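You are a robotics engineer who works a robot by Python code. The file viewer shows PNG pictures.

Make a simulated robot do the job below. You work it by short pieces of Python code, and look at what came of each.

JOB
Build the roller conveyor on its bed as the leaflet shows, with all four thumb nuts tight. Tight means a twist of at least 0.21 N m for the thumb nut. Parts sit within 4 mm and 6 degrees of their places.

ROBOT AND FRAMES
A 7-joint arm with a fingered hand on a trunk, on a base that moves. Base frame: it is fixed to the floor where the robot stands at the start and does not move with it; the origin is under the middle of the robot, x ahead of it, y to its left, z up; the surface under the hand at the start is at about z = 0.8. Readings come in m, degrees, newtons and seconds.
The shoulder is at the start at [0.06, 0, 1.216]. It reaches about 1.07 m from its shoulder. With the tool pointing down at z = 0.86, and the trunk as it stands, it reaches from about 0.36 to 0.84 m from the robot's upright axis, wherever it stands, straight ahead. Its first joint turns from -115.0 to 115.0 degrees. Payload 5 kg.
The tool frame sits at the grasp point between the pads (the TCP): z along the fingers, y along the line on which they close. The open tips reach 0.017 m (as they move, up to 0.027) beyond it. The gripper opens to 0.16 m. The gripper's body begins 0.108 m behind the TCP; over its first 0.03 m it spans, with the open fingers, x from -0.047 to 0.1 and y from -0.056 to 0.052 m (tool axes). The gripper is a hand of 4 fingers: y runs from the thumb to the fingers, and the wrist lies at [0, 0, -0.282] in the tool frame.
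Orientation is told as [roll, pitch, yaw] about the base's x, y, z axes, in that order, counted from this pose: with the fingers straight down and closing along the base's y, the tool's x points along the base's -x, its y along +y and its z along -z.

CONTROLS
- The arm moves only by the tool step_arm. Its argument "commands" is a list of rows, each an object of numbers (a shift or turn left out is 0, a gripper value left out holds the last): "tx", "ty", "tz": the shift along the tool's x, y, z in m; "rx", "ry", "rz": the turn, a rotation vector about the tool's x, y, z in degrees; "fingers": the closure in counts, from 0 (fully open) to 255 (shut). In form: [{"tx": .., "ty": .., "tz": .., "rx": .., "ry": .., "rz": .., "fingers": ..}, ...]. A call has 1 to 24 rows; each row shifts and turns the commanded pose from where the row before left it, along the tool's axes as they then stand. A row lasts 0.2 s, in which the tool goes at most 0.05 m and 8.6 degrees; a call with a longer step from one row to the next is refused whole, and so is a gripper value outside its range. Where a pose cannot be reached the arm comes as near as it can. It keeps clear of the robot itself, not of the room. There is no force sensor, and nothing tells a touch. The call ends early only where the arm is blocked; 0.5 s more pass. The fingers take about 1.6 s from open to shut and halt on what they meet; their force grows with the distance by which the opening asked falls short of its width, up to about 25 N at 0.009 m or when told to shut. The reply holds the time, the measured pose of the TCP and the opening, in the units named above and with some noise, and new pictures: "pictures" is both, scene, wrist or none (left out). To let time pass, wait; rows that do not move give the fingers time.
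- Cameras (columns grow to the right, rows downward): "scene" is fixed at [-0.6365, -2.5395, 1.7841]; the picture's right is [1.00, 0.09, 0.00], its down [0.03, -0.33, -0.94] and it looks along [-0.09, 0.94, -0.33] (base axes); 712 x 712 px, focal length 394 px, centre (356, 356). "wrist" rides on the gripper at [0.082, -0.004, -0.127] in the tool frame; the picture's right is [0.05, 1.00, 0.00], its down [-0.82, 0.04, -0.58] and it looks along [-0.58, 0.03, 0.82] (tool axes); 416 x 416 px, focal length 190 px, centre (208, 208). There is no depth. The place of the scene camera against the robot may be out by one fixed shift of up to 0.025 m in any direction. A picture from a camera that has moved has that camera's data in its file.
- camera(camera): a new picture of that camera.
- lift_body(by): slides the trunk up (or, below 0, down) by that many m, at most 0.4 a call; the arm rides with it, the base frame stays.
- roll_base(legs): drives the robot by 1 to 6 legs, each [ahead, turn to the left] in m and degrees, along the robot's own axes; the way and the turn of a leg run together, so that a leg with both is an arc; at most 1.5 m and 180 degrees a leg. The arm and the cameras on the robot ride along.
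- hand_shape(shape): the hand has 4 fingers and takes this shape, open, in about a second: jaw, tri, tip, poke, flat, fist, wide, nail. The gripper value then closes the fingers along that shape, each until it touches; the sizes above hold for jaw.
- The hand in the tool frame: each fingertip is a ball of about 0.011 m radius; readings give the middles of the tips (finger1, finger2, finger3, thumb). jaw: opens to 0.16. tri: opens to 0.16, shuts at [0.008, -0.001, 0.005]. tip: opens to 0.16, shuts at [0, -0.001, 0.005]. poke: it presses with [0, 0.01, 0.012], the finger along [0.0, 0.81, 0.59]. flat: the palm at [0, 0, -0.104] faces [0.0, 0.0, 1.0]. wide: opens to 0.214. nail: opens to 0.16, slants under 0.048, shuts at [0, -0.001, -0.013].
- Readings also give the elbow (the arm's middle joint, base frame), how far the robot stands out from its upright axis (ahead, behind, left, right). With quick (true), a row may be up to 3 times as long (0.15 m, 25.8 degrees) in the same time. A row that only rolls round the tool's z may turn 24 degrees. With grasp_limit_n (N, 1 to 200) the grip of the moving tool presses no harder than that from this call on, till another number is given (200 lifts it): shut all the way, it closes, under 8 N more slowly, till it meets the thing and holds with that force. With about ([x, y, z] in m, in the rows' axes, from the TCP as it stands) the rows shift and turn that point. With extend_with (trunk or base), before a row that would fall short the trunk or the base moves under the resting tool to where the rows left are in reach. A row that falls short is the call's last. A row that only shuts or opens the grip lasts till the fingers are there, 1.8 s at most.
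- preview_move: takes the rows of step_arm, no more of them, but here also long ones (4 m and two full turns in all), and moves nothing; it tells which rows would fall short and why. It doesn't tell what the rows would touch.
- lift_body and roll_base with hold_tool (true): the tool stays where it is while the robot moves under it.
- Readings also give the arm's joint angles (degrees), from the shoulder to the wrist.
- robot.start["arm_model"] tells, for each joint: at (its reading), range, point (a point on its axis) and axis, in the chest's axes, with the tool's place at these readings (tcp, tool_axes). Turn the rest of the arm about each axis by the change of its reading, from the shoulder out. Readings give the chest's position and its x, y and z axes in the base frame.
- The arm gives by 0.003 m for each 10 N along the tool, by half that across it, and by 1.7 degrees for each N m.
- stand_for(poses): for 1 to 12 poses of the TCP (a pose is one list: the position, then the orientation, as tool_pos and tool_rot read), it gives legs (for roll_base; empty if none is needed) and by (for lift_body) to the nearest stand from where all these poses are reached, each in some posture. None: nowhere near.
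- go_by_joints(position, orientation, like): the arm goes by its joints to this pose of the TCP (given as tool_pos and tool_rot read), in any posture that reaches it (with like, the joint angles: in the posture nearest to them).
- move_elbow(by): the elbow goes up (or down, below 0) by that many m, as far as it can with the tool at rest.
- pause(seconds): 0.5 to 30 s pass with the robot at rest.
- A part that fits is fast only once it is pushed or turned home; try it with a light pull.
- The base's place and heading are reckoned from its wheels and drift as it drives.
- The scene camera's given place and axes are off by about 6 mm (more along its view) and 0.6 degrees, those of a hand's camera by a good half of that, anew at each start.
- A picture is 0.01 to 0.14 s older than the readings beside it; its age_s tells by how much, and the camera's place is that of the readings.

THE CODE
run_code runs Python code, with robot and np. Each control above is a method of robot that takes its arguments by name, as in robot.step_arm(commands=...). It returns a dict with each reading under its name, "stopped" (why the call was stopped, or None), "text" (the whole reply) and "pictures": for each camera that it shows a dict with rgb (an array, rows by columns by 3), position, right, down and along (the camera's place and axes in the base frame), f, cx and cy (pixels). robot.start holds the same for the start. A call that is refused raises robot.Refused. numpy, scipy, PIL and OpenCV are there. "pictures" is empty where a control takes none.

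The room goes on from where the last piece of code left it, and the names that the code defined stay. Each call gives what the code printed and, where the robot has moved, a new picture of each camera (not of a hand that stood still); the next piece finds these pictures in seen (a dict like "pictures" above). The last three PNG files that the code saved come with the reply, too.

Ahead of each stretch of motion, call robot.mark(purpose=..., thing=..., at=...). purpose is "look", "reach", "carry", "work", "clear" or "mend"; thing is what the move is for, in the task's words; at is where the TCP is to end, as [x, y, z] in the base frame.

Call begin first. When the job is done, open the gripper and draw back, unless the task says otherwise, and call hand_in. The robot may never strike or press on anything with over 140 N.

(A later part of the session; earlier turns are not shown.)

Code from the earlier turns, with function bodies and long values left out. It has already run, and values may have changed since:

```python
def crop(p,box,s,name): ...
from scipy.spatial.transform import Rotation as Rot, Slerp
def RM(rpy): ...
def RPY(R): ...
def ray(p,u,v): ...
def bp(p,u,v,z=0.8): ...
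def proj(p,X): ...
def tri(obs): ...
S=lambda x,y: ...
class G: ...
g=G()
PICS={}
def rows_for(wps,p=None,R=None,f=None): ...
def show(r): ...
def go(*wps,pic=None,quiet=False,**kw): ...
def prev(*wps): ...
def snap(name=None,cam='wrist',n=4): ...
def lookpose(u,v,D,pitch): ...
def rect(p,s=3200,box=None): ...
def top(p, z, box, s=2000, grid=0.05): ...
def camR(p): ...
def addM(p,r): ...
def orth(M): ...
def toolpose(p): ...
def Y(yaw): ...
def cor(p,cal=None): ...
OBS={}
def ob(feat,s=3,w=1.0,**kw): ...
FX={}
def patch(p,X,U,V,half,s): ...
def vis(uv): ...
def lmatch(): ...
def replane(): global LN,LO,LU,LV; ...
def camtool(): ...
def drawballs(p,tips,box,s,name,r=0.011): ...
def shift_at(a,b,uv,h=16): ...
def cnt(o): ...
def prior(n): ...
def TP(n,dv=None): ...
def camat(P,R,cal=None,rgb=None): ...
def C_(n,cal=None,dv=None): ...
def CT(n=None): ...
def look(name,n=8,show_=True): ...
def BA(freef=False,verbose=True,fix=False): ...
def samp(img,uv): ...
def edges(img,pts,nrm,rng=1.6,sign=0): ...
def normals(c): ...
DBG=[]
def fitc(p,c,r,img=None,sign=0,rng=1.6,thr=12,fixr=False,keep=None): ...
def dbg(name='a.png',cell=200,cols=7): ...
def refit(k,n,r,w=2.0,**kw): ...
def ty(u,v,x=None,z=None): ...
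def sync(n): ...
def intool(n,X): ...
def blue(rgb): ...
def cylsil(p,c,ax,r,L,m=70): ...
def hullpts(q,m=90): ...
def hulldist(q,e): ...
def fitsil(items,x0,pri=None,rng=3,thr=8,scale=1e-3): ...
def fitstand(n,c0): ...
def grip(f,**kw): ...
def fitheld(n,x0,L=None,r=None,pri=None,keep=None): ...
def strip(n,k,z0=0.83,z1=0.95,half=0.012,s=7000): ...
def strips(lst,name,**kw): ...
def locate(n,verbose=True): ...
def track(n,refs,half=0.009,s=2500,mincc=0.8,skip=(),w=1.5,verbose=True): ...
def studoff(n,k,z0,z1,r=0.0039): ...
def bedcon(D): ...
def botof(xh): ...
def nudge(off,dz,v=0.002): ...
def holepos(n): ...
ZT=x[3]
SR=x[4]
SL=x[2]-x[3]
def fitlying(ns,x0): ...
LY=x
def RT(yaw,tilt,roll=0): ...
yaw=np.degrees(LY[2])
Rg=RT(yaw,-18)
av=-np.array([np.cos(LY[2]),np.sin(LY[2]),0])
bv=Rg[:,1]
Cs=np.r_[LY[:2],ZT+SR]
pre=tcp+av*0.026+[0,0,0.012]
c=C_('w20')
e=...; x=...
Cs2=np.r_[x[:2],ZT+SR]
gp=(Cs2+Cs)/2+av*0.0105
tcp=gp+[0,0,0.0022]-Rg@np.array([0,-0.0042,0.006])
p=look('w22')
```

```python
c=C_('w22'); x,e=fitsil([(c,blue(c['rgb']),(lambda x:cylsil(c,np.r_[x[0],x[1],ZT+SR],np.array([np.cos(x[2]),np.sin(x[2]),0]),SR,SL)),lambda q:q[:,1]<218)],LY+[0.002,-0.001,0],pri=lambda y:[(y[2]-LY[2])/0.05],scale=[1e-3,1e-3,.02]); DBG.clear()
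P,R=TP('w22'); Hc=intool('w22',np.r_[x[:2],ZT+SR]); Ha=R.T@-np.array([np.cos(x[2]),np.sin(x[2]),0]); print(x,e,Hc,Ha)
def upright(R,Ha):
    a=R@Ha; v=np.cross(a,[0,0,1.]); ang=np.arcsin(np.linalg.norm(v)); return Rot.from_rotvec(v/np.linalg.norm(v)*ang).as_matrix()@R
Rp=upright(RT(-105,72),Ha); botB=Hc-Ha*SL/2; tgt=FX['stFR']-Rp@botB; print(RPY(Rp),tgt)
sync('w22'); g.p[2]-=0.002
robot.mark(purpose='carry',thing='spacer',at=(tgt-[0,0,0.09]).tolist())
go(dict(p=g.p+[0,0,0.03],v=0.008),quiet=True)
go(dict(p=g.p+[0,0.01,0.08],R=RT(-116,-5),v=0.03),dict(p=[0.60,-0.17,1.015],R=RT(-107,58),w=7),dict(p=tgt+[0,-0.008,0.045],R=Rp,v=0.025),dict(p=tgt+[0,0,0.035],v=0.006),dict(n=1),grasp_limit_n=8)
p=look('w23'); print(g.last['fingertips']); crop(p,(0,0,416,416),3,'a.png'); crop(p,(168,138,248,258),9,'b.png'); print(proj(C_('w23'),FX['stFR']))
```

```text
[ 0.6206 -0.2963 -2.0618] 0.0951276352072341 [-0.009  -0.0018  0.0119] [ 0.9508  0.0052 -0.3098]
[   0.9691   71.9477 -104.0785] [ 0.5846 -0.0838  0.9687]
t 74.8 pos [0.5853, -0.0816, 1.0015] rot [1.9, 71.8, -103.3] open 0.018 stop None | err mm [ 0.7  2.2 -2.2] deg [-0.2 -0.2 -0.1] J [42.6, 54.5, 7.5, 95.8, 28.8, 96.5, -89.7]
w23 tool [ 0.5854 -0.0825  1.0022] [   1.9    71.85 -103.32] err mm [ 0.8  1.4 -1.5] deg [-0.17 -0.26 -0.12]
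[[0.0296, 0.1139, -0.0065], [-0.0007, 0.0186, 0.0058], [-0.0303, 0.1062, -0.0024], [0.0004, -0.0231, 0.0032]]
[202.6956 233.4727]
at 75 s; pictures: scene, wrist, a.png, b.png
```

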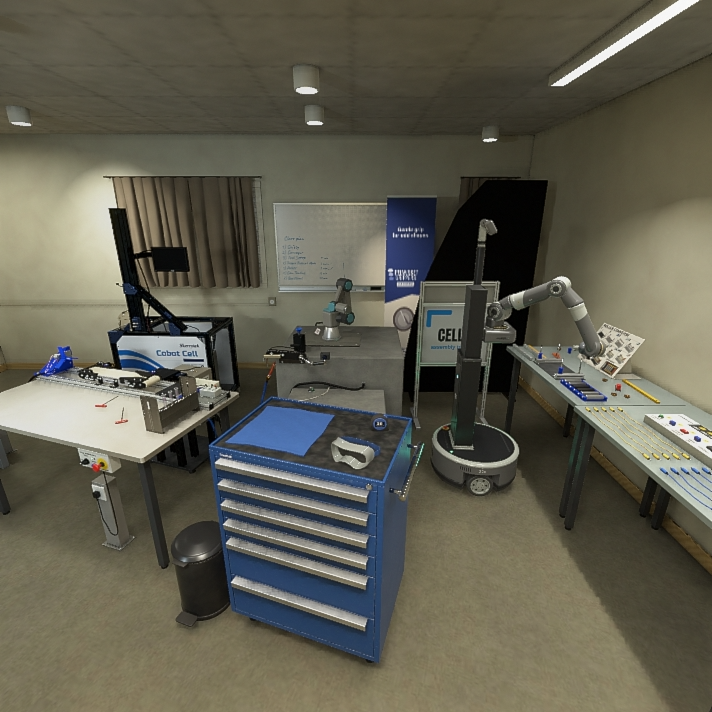

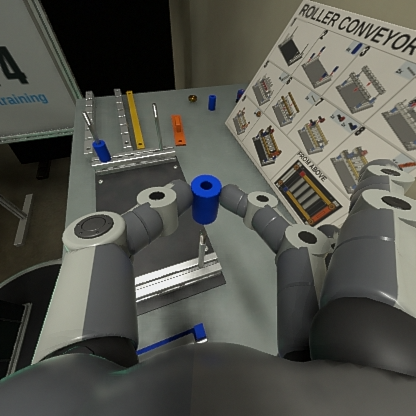

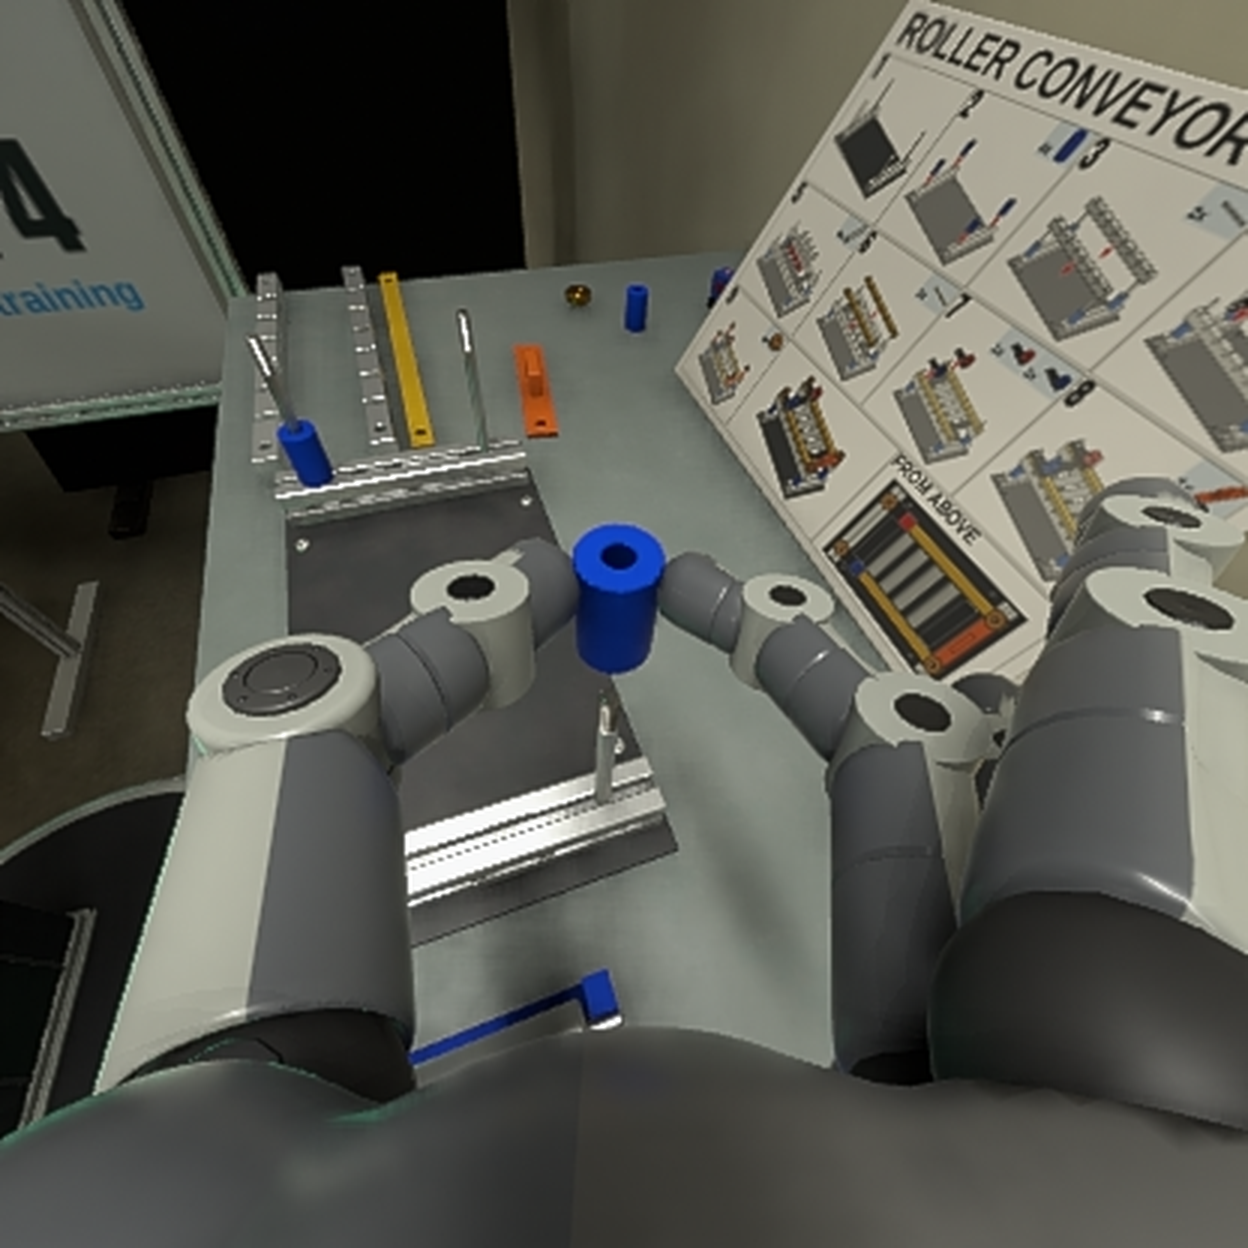

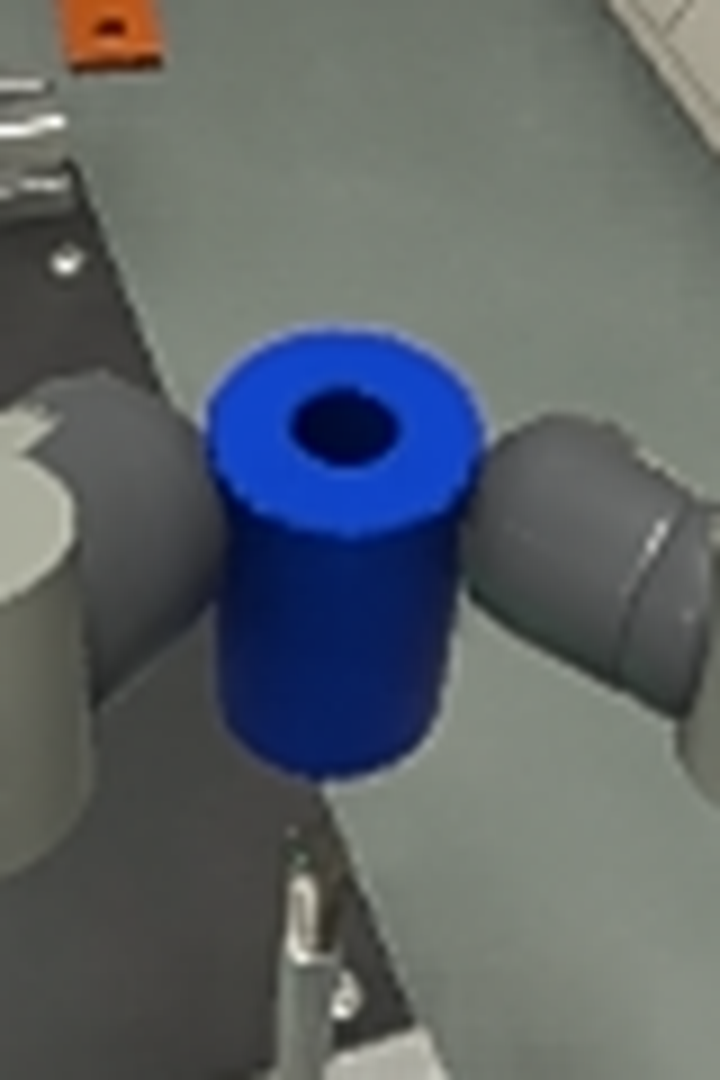

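```python
ob('scNL',w23=(302,545));ob('scFL',w23=(526,501));ob('stNL',w=0.7,w23=(252,338));ob('stFL',w=0.7,w23=(461,312));ob('y1h',w23=(421,431));ob('r2h',w23=(379,427));ob('r1h',w23=(264,444));ob('oh',w23=(539,422));ob('bedFR',w23=(677,850));ob('scFR',s=1,w=0.7,w23=(168+342/9,138+995/9))
BA(verbose=['st','sc','r','y1','oh','bed'])
for k in OBS:
    for n,(u,v,w) in OBS[k].items():
        if k in FX and np.abs(proj(C_(n),FX[k])-[u,v]).max()>1.0: print('outlier',k,n,proj(C_(n),FX[k])-[u,v])
def refZT():
    global ZT,SR,SL
    its=[(C_(n),blue(PICS[n]['rgb']),(lambda x,n=n:cylsil(C_(n),np.r_[x[0],x[1],(x[2]+x[3])/2],np.array([0,0,1.]),x[4],x[2]-x[3])),None) for n in ['w4','w5','w6','w14']]
    x,e=fitsil(its,[*FX['spA'],0.801,0.0115]); print('spA',x,e); ZT=x[3]; SR=x[4]; SL=x[2]-x[3]; DBG.clear()
refZT()
c=C_('w22'); x,e=fitsil([(c,blue(c['rgb']),(lambda x:cylsil(c,np.r_[x[0],x[1],ZT+SR],np.array([np.cos(x[2]),np.sin(x[2]),0]),SR,SL)),lambda q:q[:,1]<218)],LY+[0.002,-0.001,0],pri=lambda y:[(y[2]-LY[2])/0.05],scale=[1e-3,1e-3,.02]); DBG.clear()
Hc=intool('w22',np.r_[x[:2],ZT+SR]); print(Hc)
def fitB(n):
    c=CT(n); x0=np.r_[Hc,Ha[1]/Ha[0],Ha[2]/Ha[0]]; d=Hc-c['position']; d/=np.linalg.norm(d)
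    x,e=fitsil([(c,blue(c['rgb']),lambda x:cylsil(c,x[:3],np.array([1,x[3],x[4]]),SR,SL),None)],x0,pri=lambda y:[(y[:3]-Hc)@d/0.0002,(y[4]-x0[4])/0.03],scale=[1e-3]*3+[.02]*2)
    a=np.array([1,x[3],x[4]]); a/=np.linalg.norm(a); return x[:3],a,e
c3,a3,e=fitB('w23'); P,R=TP('w23'); botB=c3-a3*SL/2; print(c3,a3,e,'axis',R@a3,'stud-bottom',(FX['stFR']-(P+R@botB))*1000,studoff('w23','stFR',0.88,0.905))
strips([('w23','stFR'),('w23','stFL'),('w23','stNL')],'a.png'); dbg('b.png',400,1)
print('spD',bp(C_('w23'),637/3,289/3,0.839),'nutD',bp(C_('w23'),578/3,293/3,0.814))
```

```text
cal [ 1.6157 -0.9959  3.1723] [-0.2137 -0.4492 -0.1117 -0.0027] sd [0.28 0.48 0.37] [0.05 0.05 0.04 0.02] rms 0.72 cam in tool [ 0.0806 -0.0027 -0.124 ]
scNR [ 0.4389 -0.0549  0.807 ] [0.3 0.3 0.6] {'w0': [0.1, 0.1], 'w1': [0.3, 0.6], 'w2': [0.5, -0.3], 'w3': [0.4, 0.1], 'w10': [0.0, 0.2], 'w11': [-0.1, 0.1], 'w12': [0.1, 0.2]}
scFR [ 0.6032 -0.0382  0.807 ] [0.3 0.3 0.6] {'w0': [-0.0, 0.2], 'w1': [0.3, 0.1], 'w2': [0.3, -0.0], 'w3': [0.1, -0.4], 'w4': [0.0, -0.2], 'w5': [-0.0, 0.3], 'w10': [-0.0, 0.2], 'w23': [-0.1, 0.1]}
scNL [0.4165 0.1637 0.8069] [0.3 0.3 0.6] {'w0': [-0.0, -0.0], 'w1': [0.0, -0.1], 'w2': [0.6, -0.4], 'w3': [-0.1, -0.3], 'w10': [0.1, -0.1], 'w11': [0.1, -0.0], 'w12': [-0.1, -0.0], 'w16': [0.0, 0.1], 'w17': [0.1, 0.1], 'w18': [0.0, 0.1], 'w23': [-0.1, -0.3]}
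scFL [0.5809 0.1803 0.807 ] [0.4 0.4 0.7] {'w1': [-0.0, -0.4], 'w2': [0.2, -0.0], 'w16': [0.1, -0.0], 'w23': [-0.0, -0.1]}
r1h [0.3906 0.2556 0.8282] [0.4 0.3 0.8] {'w1': [-0.1, 0.0], 'w2': [-0.0, 0.2], 'w16': [-0.0, 0.0], 'w17': [-0.5, -0.0], 'w18': [-0.3, 0.1], 'w23': [0.2, 0.4]}
r2h [0.4758 0.2646 0.8281] [0.3 0.3 0.8] {'w1': [0.1, 0.1], 'w2': [0.0, 0.0], 'w16': [-0.0, -0.1], 'w17': [0.0, -0.0], 'w18': [0.0, -0.1], 'w19': [-0.0, 0.2], 'w23': [0.2, 0.2]}
y1h [0.5051 0.2718 0.8166] [0.3 0.4 1. ] {'w1': [0.0, -0.1], 'w2': [-0.2, -0.2], 'w16': [0.1, -0.1], 'w17': [0.1, 0.1], 'w18': [0.1, -0.0], 'w19': [0.0, -0.1], 'w23': [-0.4, -0.0]}
oh [0.6077 0.2791 0.8091] [0.4 0.4 1.2] {'w1': [-0.0, -0.0], 'w2': [-0.0, -0.0], 'w23': [0.3, -0.1]}
stNR [ 0.4637 -0.0873  0.9379] [0.3 0.3 0.6] {'w0': [-0.0, -0.1], 'w1': [0.3, -0.2], 'w2': [-0.2, -0.1], 'w3': [-0.2, -0.3], 'w6': [0.4, 0.3], 'w13': [0.0, -0.1]}
stFR [ 0.5851 -0.0751  0.9376] [0.3 0.3 0.6] {'w0': [0.9, 1.1], 'w1': [-0.4, 1.1], 'w2': [0.1, 1.1], 'w3': [-0.3, 0.3], 'w4': [0.3, 0.4], 'w10': [-0.1, -0.3]}
stNL [0.4347 0.201  0.938 ] [0.3 0.3 0.6] {'w1': [-0.1, -0.1], 'w2': [0.3, 0.1], 'w16': [-0.1, -0.1], 'w19': [0.1, -0.0], 'w23': [-0.6, -0.8]}
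stFL [0.5561 0.2132 0.9378] [0.3 0.3 0.6] {'w1': [0.4, 1.0], 'w2': [0.3, 0.4], 'w16': [-0.5, 0.3], 'w23': [0.3, 0.3]}
bedNR [ 0.434  -0.1202  0.8042] [0.4 0.3 0.7] {'w0': [-0.6, -0.3], 'w1': [-0.3, -0.0], 'w3': [-0.1, 0.0], 'w4': [-0.4, 0.1], 'w10': [-0.1, -0.1], 'w11': [-0.1, -0.1], 'w12': [-0.0, -0.1], 'w14': [0.1, 0.0]}
bedFR [ 0.6207 -0.1012  0.8027] [0.4 0.4 0.8] {'w0': [-0.8, 0.0], 'w3': [-0.3, 0.1], 'w4': [-0.8, 0.2], 'w14': [0.3, -0.3], 'w23': [-0.1, 0.2]}
bedNL [0.3992 0.2267 0.8061] [0.6 0.4 1.5] {'w1': [0.2, 0.0], 'w2': [-0.5, -0.6], 'w16': [0.5, 0.1], 'w17': [0.1, -0.1], 'w18': [0.1, -0.1]}
outlier stFR w0 [0.8886 1.0661]
outlier stFR w1 [-0.4292  1.0537]
outlier stFR w2 [0.1317 1.0988]
spA [ 0.6516 -0.1141  0.8399  0.8006  0.0115] 0.135611103519571
[-0.009  -0.0018  0.011 ]
[-0.0086 -0.0019  0.0113] [ 0.9387  0.0105 -0.3445] 0.16341932326361075 axis [-0.0083 -0.0337  0.9994] stud-bottom [ -0.6676  -1.3225 -33.3404] (np.float64(0.0003111681168092876), np.float64(0.007676386776687956), array([ 0.9603, -0.2789,  0.    ]))
spD [0.741  0.4534 0.839 ] nutD [0.6874 0.5079 0.814 ]
at 75 s; pictures: a.png, b.png
```

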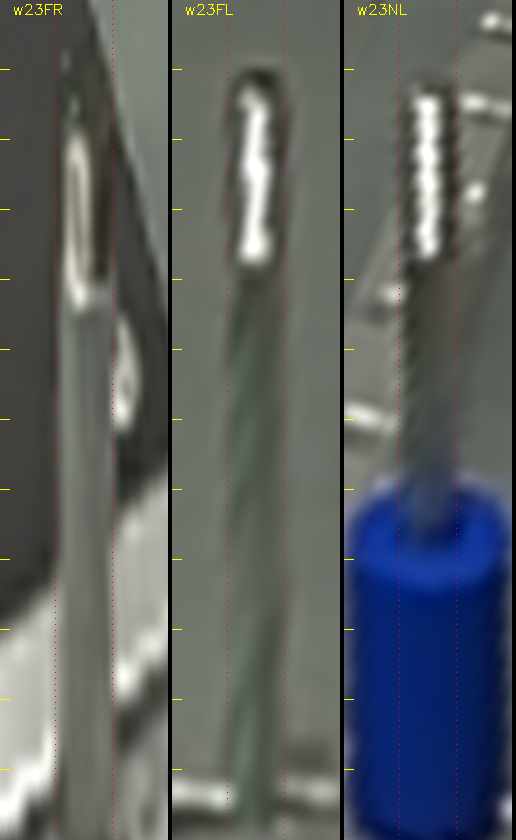

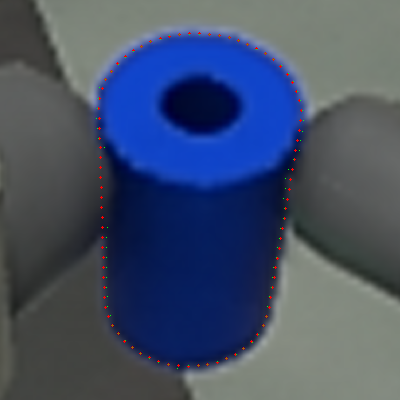

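```python
sync('w23'); Rn=upright(g.R,(a3*0.6+Ha*0.4)/np.linalg.norm(a3*0.6+Ha*0.4)); tgt=FX['stFR']+[0.0002,0,0.0035]-Rn@botB
go(dict(p=tgt,R=Rn,v=0.008),dict(n=1))
p=look('w24'); track('w24','w23',half=0.012); c3,a3,e=fitB('w24'); P,R=TP('w24'); botB=c3-a3*SL/2; off=FX['stFR']-(P+R@botB)
print(c3,a3,e,'axis',R@a3,'stud-bottom',off*1000,studoff('w24','stFR',0.88,0.905)); crop(p,(168,158,248,278),8,'b.png'); DBG.clear()
```

```text
t 76.2 pos [0.5836, -0.0823, 0.9724] rot [1.2, 70.9, -103.9] open 0.018 stop None | err mm [-1.3  1.2 -0.2] deg [0.2 0.  0.1] J [41.4, 57.2, 6.1, 94.7, 29.7, 95.3, -90.9]
w24 tool [ 0.5839 -0.0827  0.9728] [   1.26   70.95 -103.95] err mm [-1.   0.7  0.2] deg [ 0.27 -0.    0.02]
locate w24 dv [ 0.52 -0.5   0.4   0.07 -0.05 -0.05] {'scFR': [-0.0, 0.3], 'scNL': [-0.1, -0.1], 'scFL': [-0.1, -0.0], 'r1h': [0.1, 0.1], 'r2h': [0.2, 0.1], 'y1h': [-0.4, -0.4], 'oh': [0.3, -0.4], 'bedFR': [0.2, 0.0]}
[-0.0086 -0.0019  0.0113] [ 0.94    0.007  -0.3412] 0.1877681019056256 axis [-0.0052 -0.0164  0.9999] stud-bottom [ 0.1928 -0.3091 -4.1121] (np.float64(0.0007719416927157881), np.float64(0.008847408983006554), array([ 0.9592, -0.2828,  0.    ]))
at 76 s; pictures: scene, wrist, b.png
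```

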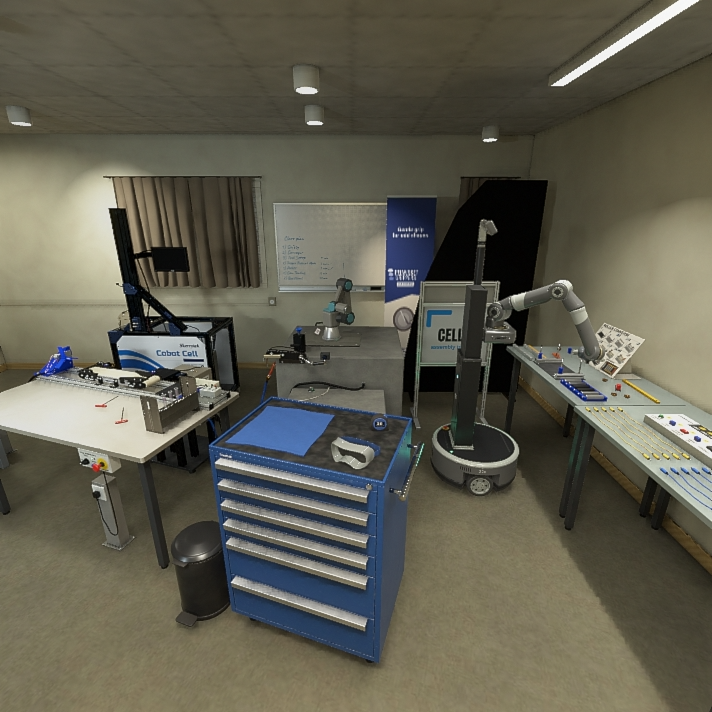

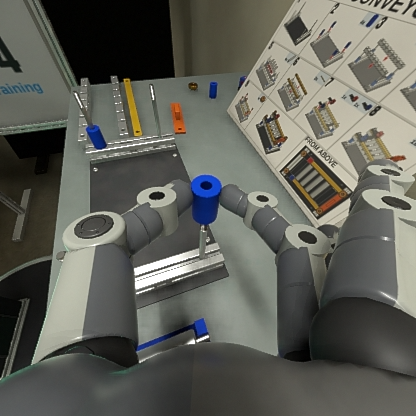

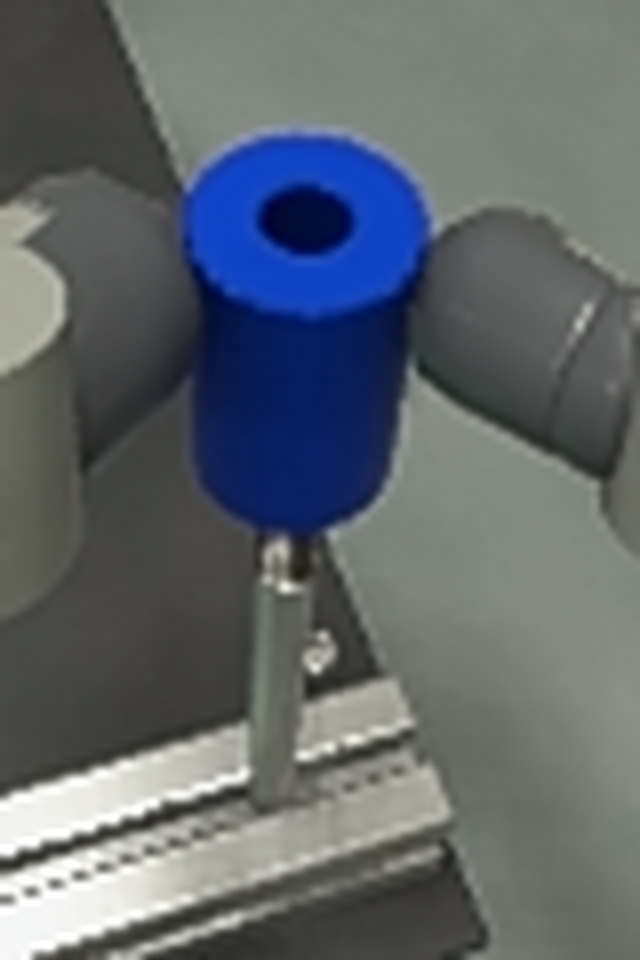

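```python
sync('w24'); nudge([0.0004,-0.0004],-0.0105)
p=look('w25'); track('w25','w24',half=0.012); c3,a3,e=fitB('w25'); P,R=TP('w25'); off=FX['stFR']-(P+R@(c3-a3*SL/2))
print(c3,a3,e,'axis',R@a3,'stud-bottom',off*1000); crop(p,(168,158,248,278),8,'b.png'); DBG.clear()
```

```text
t 78.2 pos [0.5864, -0.0826, 0.9635] rot [1.2, 70.9, -103.9] open 0.018 stop None | err mm [1.6 1.  0.8] deg [-0.1  0.1  0.1] J [41.4, 58.6, 6.1, 93.7, 29.8, 94.9, -91.1]
w25 tool [ 0.5866 -0.0833  0.9627] [   1.34   70.89 -103.85] err mm [1.8 0.3 0.1] deg [-0.13  0.04  0.07]
locate w25 dv [-0.7  -0.57  0.15  0.13  0.05 -0.04] {'scFR': [0.1, 0.6], 'scNL': [-0.1, 0.0], 'scFL': [-0.1, 0.1], 'r1h': [0.1, 0.1], 'r2h': [0.1, -0.1], 'y1h': [-0.4, -0.2], 'oh': [0.4, -0.3], 'bedFR': [-0.1, 0.0]}
[-0.0086 -0.0019  0.0113] [ 0.9427  0.0121 -0.3335] 0.1929784882192962 axis [ 0.0035 -0.0098  0.9999] stud-bottom [-1.0964  0.5288  6.2035]
at 78 s; pictures: scene, wrist, b.png
```

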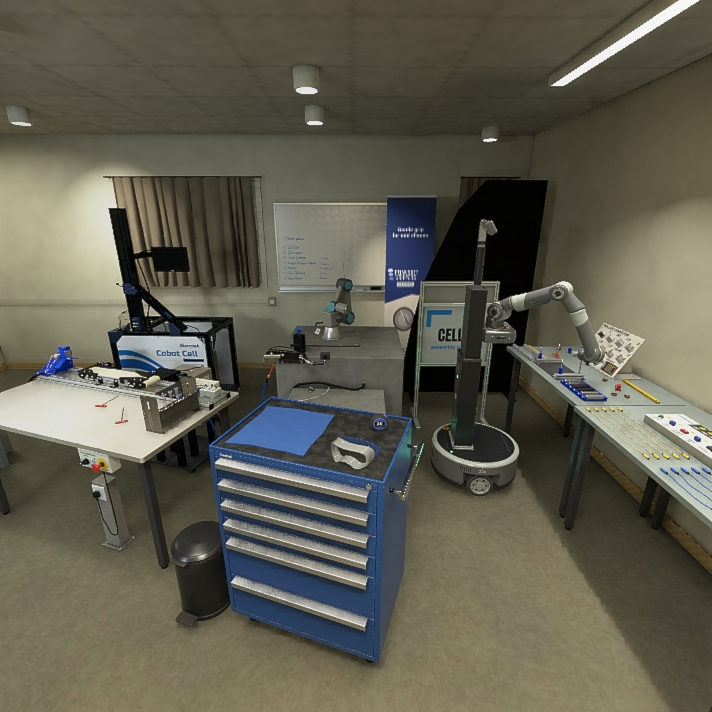

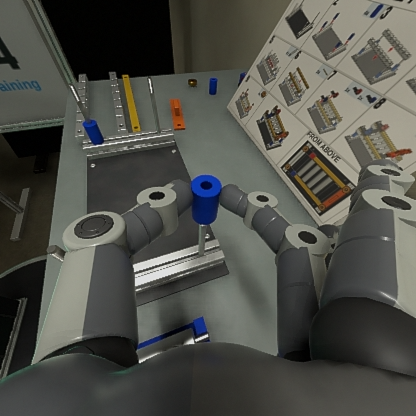

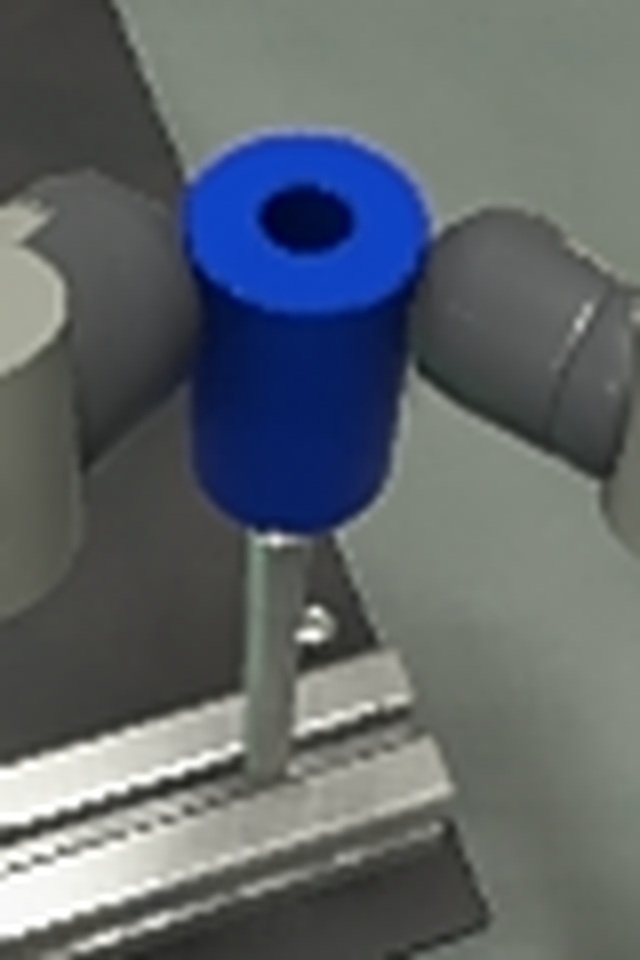

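```python
p0=g.p+[-0.0005,0.0003,0]
go(dict(p=p0+[0,0,-0.016],v=0.004),dict(p=np.r_[p0[:2],0.882],v=0.011),dict(p=np.r_[p0[:2],0.8705],v=0.004),dict(n=1))
p=look('w26'); crop(p,(108,108,308,308),5,'a.png'); print(fitB('w26')); DBG.clear()
```

```text
t 81.7 pos [0.5842, -0.0832, 0.8708] rot [1.2, 70.9, -103.9] open 0.0179 stop None | err mm [-0.1  0.1  0.3] deg [-0.1  0.1  0.1] J [41.7, 70.4, 6.3, 86.9, 30.6, 91.4, -93.8]
w26 tool [ 0.5842 -0.0837  0.8708] [   1.36   70.91 -103.79] err mm [-0.1 -0.4  0.3] deg [-0.11  0.03  0.12]
(array([-0.0083, -0.0018,  0.0115]), array([ 0.9393,  0.0013, -0.343 ]), 0.19814537595698312)
at 82 s; pictures: scene, wrist, a.png
```

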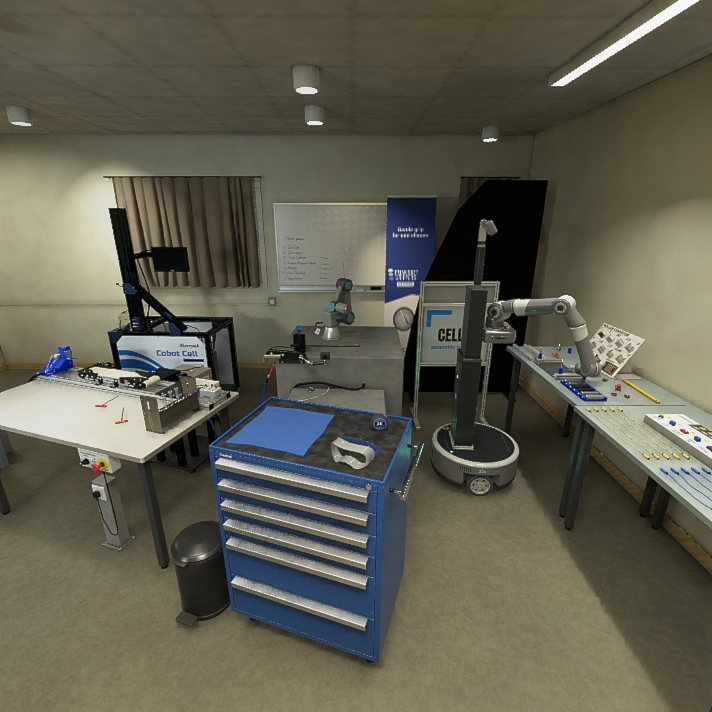

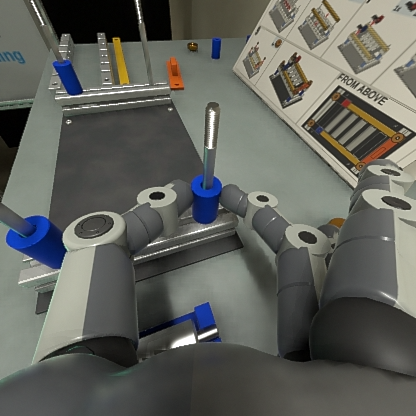

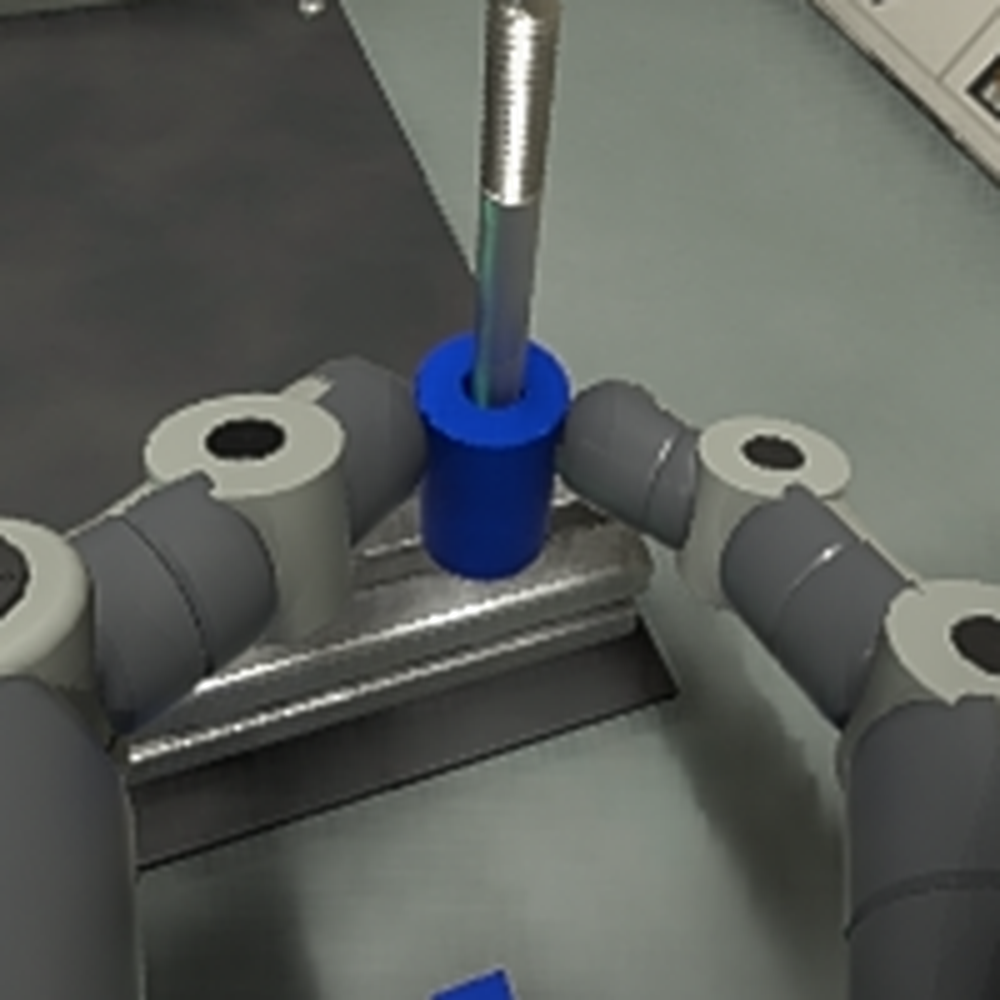

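```python
ob('spD',w23=(637,289),w26=(216.5*3,39.5*3)); ob('nutD',w23=(578,293),w26=(193*3,45.5*3))
print(bp(C_('w26'),216.5,39.5,0.84),bp(C_('w23'),722/3,272/3,0.84),bp(C_('w1'),872/3,672/3,0.81))
OBS.pop('spD');OBS.pop('nutD')
P12=[[0.741,0.453,0.832,0,0,-270+0],[0.85,0.46,0.83,0,0,-250],[0.86,-0.26,0.82,0,0,-87],[0.449,0.057,0.90,0,0,-84],[0.449,0.057,1.0,0,0,-84],[0.464,-0.087,0.93,0,0,-174],[0.435,0.2,0.93,0,0,-174],[0.376,0.40,0.82,0,0,-84],[0.735,-0.355,0.82,0,0,-174],[0.687,0.508,0.82,0,0,-90]]
print(robot.stand_for(poses=P12))
print(robot.stand_for(poses=P12[:1]))
print(robot.stand_for(poses=P12[:3]))
crop(PICS['w26'],(140,10,290,110),8,'a.png')
```

```text
[0.7382 0.4457 0.84  ] [0.8474 0.4803 0.84  ] [0.8809 0.4261 0.81  ]
{'stopped': None, 'text': 'legs: None\nby: None', 'legs': None, 'by': None, 'pictures': {}}
{'stopped': None, 'text': 'legs: [[0.0, 45.0], [0.2121, 0.0], [0.0, -45.0]]\nby: 0.0', 'legs': [[0.0, 45.0], [0.2121, 0.0], [0.0, -45.0]], 'by': 0.0, 'pictures': {}}
{'stopped': None, 'text': 'legs: [[0.0, 14.0], [0.3092, 0.0], [0.0, -14.0]]\nby: 0.0', 'legs': [[0.0, 14.0], [0.3092, 0.0], [0.0, -14.0]], 'by': 0.0, 'pictures': {}}
at 82 s; pictures: scene, wrist, a.png
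```

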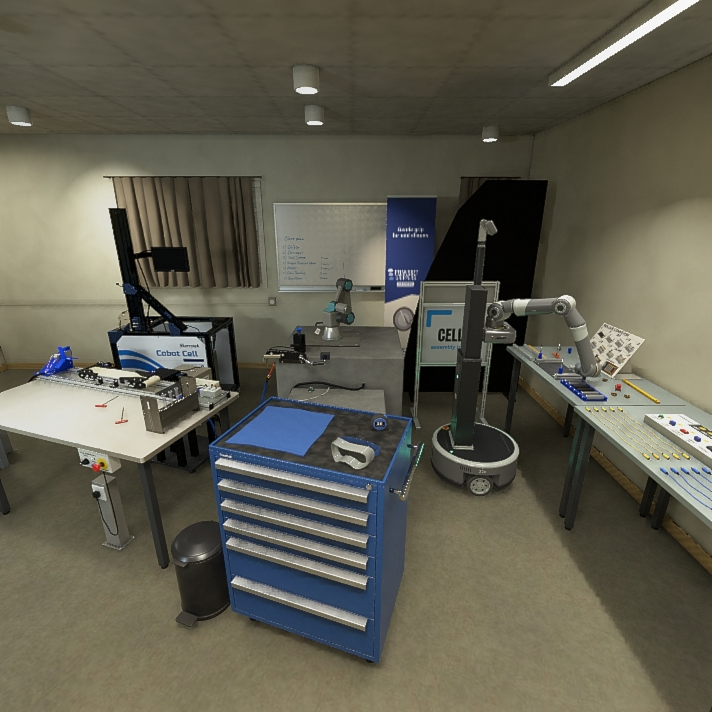

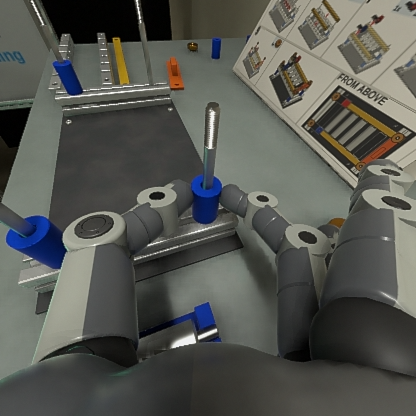

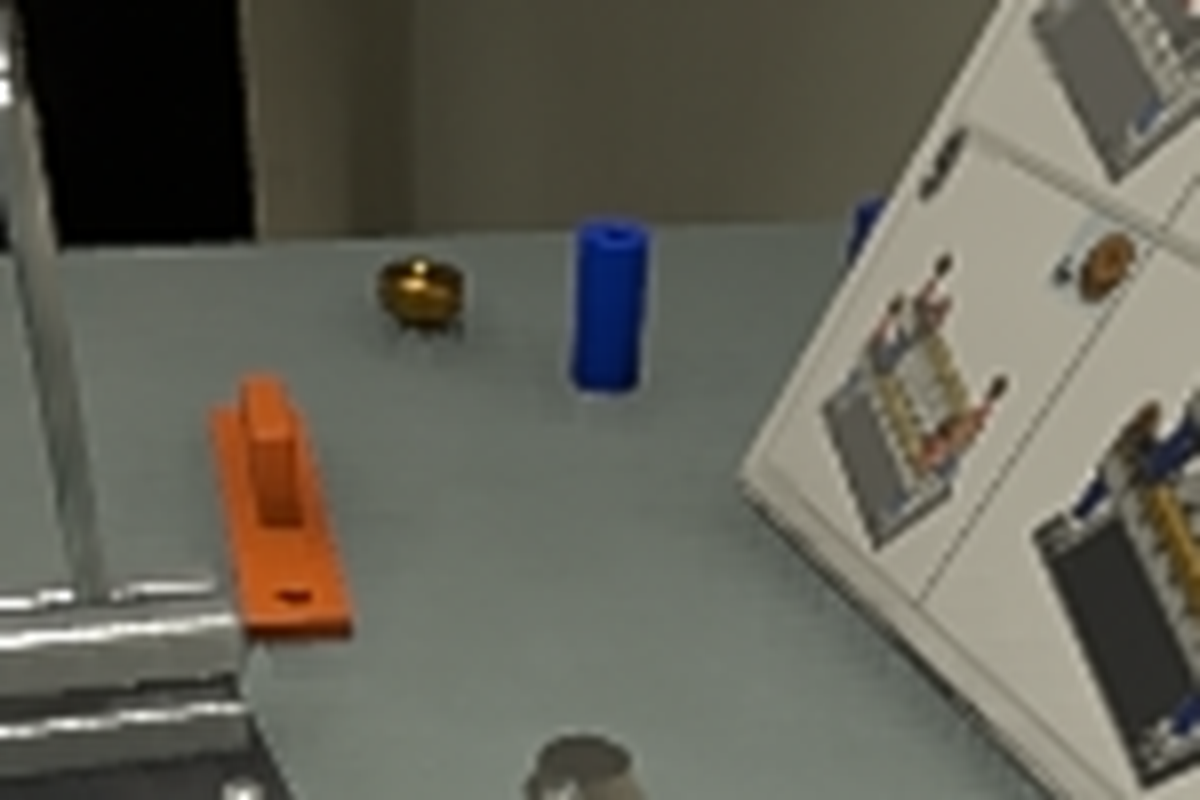

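```python
def pv(*poses):
    wps=[dict(p=[0.58,-0.15,1.05],R=Y(-100))]+[dict(p=q[:3],R=Y(q[3])) for q in poses]
    rows,p,R,f=rows_for([dict(w,v=2,w=170) for w in wps]); t=robot.preview_move(commands=rows)['text']; print(poses,'\n   ',t.split('fingertips')[0][:420])
for bx,by in[(0.13,0.105),(0.09,0.0)]:
    s=lambda x,y,z,yaw:(round(x-bx,3),round(y-by,3),z,yaw)
    print('base',bx,by)
    pv(s(0.449,0.057,1.0,-84),s(0.449,0.057,0.90,-84))
    pv(s(0.435,0.2,1.0,-174),s(0.435,0.2,0.92,-174),s(0.435,0.2,0.92,-270),s(0.435,0.2,0.92,-90),s(0.435,0.2,0.92,20))
    pv(s(0.464,-0.087,1.0,-174),s(0.464,-0.087,0.92,-174),s(0.464,-0.087,0.92,-270),s(0.464,-0.087,0.92,-90),s(0.464,-0.087,0.92,20))
    pv(s(0.86,-0.258,0.95,-87),s(0.86,-0.258,0.818,-87))
    pv(s(0.85,0.48,0.95,-60),s(0.85,0.48,0.83,-60))
    pv(s(0.376,0.40,0.95,-84),s(0.376,0.40,0.82,-84))
```

```text
base 0.13 0.105
((0.319, -0.048, 1.0, -84), (0.319, -0.048, 0.9, -84)) 
    would fall short: row 2, 3 (row 2: joint 4 at its end (1 is at the shoulder); short by 0.024 m and 1.0 degrees; the last pose is in reach with the trunk moved by 0.15 m; with extend_with the robot looks for a place from which the rows are in reach)

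((0.305, 0.095, 1.0, -174), (0.305, 0.095, 0.92, -174), (0.305, 0.095, 0.92, -270), (0.305, 0.095, 0.92, -90), (0.305, 0.095, 0.92, 20)) 
    would fall short: row 2, 3, 4, 5, 6, 7 (row 2: joint 4 at its end (1 is at the shoulder); short by 0.043 m and 8.0 degrees; the last pose is in reach with the trunk moved by 0.15 m; with extend_with the robot looks for a place from which the rows are in reach)

((0.334, -0.192, 1.0, -174), (0.334, -0.192, 0.92, -174), (0.334, -0.192, 0.92, -270), (0.334, -0.192, 0.92, -90), (0.334, -0.192, 0.92, 20)) 
    every row is in reach

((0.73, -0.363, 0.95, -87), (0.73, -0.363, 0.818, -87)) 
    every row is in reach

((0.72, 0.375, 0.95, -60), (0.72, 0.375, 0.83, -60)) 
    every row is in reach

((0.246, 0.295, 0.95, -84), (0.246, 0.295, 0.82, -84)) 
    every row is in reach

base 0.09 0.0
((0.359, 0.057, 1.0, -84), (0.359, 0.057, 0.9, -84)) 
    every row is in reach

((0.345, 0.2, 1.0, -174), (0.345, 0.2, 0.92, -174), (0.345, 0.2, 0.92, -270), (0.345, 0.2, 0.92, -90), (0.345, 0.2, 0.92, 20)) 
    every row is in reach

((0.374, -0.087, 1.0, -174), (0.374, -0.087, 0.92, -174), (0.374, -0.087, 0.92, -270), (0.374, -0.087, 0.92, -90), (0.374, -0.087, 0.92, 20)) 
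    every row is in reach

((0.77, -0.258, 0.95, -87), (0.77, -0.258, 0.818, -87)) 
    every row is in reach

((0.76, 0.48, 0.95, -60), (0.76, 0.48, 0.83, -60)) 
    would fall short: row 2, 3 (row 2: the arm is stretched; short by 0.088 m and 5.0 degrees; no clear posture reaches the last pose from here; it does with the base 0.2 m ahead and 0.0 to the left; it does with the tool turned by [15.0, -26.0, 0.0] degrees about the base axes; with extend_with the robot looks for a place from which the rows are in reach)

((0.286, 0.4, 0.95, -84), (0.286, 0.4, 0.82, -84)) 
    every row is in reach
at 82 s; pictures: scene, wrist
```

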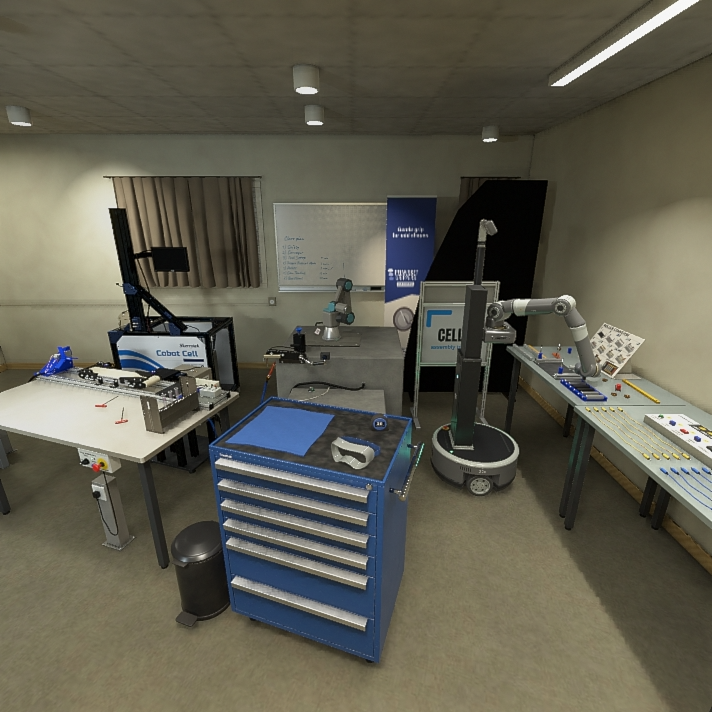

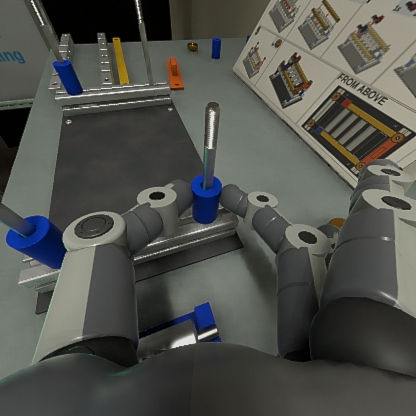

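```python
robot.mark(purpose='clear',thing='spacer',at=[0.575,-0.12,0.99])
grip(cnt(0.05))
p0=g.p.copy(); back=-g.R[:,2].copy(); back[2]=0
go(dict(p=p0+back*0.02+[0,0,0.02],v=0.012),dict(p=p0+back*0.04+[0,0,0.13],v=0.035),dict(p=[0.53,0.13,1.04],R=Y(-80),f=cnt(0.065)))
robot.mark(purpose='reach',thing='spacer',at=[0.74,0.45,0.832])
r=robot.roll_base(legs=[[0.09,0]]); g.last=r; print(r['text'])
EP={n:0 for n in PICS}; ET={0:np.zeros(3),1:np.zeros(3)}; g.ep=1
g.p=np.array(r['tool_pos']); g.R=RM(r['tool_rot'])
p=look('w27'); EP['w27']=1; crop(p,(0,0,416,416),3,'a.png')
```

```text
t 83.2 pos [0.5844, -0.083, 0.8709] rot [1.2, 70.9, -103.9] open 0.0472 stop None | err mm [0.1 0.3 0.4] deg [-0.1  0.1  0.1] J [41.7, 70.4, 6.3, 86.9, 30.6, 91.4, -93.8]
[[0.0302, 0.1241, -0.0144], [0.0003, 0.0358, 0.0072], [-0.0299, 0.125, -0.0151], [0.0001, -0.0374, 0.0049]]
t 87.1 pos [0.5331, 0.1286, 1.0399] rot [-0.1, -0.4, -79.9] open 0.0646 stop None | err mm [ 3.1 -1.4 -0.1] deg [-0.4  0.   0.1] J [-23.2, 21.6, -9.1, 112.0, -10.5, 54.7, -12.5]
clock: 88.0
tool_pos: [0.627, 0.1292, 1.0405]
tool_rot: [-0.4, -0.2, -79.9]
opening: 0.0646
shape: tip
fingertips: [[0.0295, 0.1243, -0.0146], [0.0002, 0.0424, 0.0061], [-0.0299, 0.125, -0.0151], [0.0001, -0.0446, 0.0035]]
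joint angles: [-23.0, 21.7, -9.0, 111.8, -10.3, 54.9, -13.0]
elbow: [0.3207, 0.0635, 1.5633]
trunk travel left (down, up): [-0.827, 0.163]
robot x, y, heading: [0.094, -0.0043, -0.2]
stands out: [0.68, 0.302, 0.345, 0.345]
chest position: [0.096, -0.0004, 1.2178]
chest axes: [[1.0, 0.0002, -0.0025], [-0.0002, 1.0, 0.0], [0.0025, 0.0, 1.0]]
w27 tool [0.6273 0.1287 1.0401] [ -0.42  -0.24 -79.87] err mm [ 0.3 -0.5 -0.4] deg [-0.05  0.02  0.03]
at 88 s; pictures: scene, wrist, a.png
```

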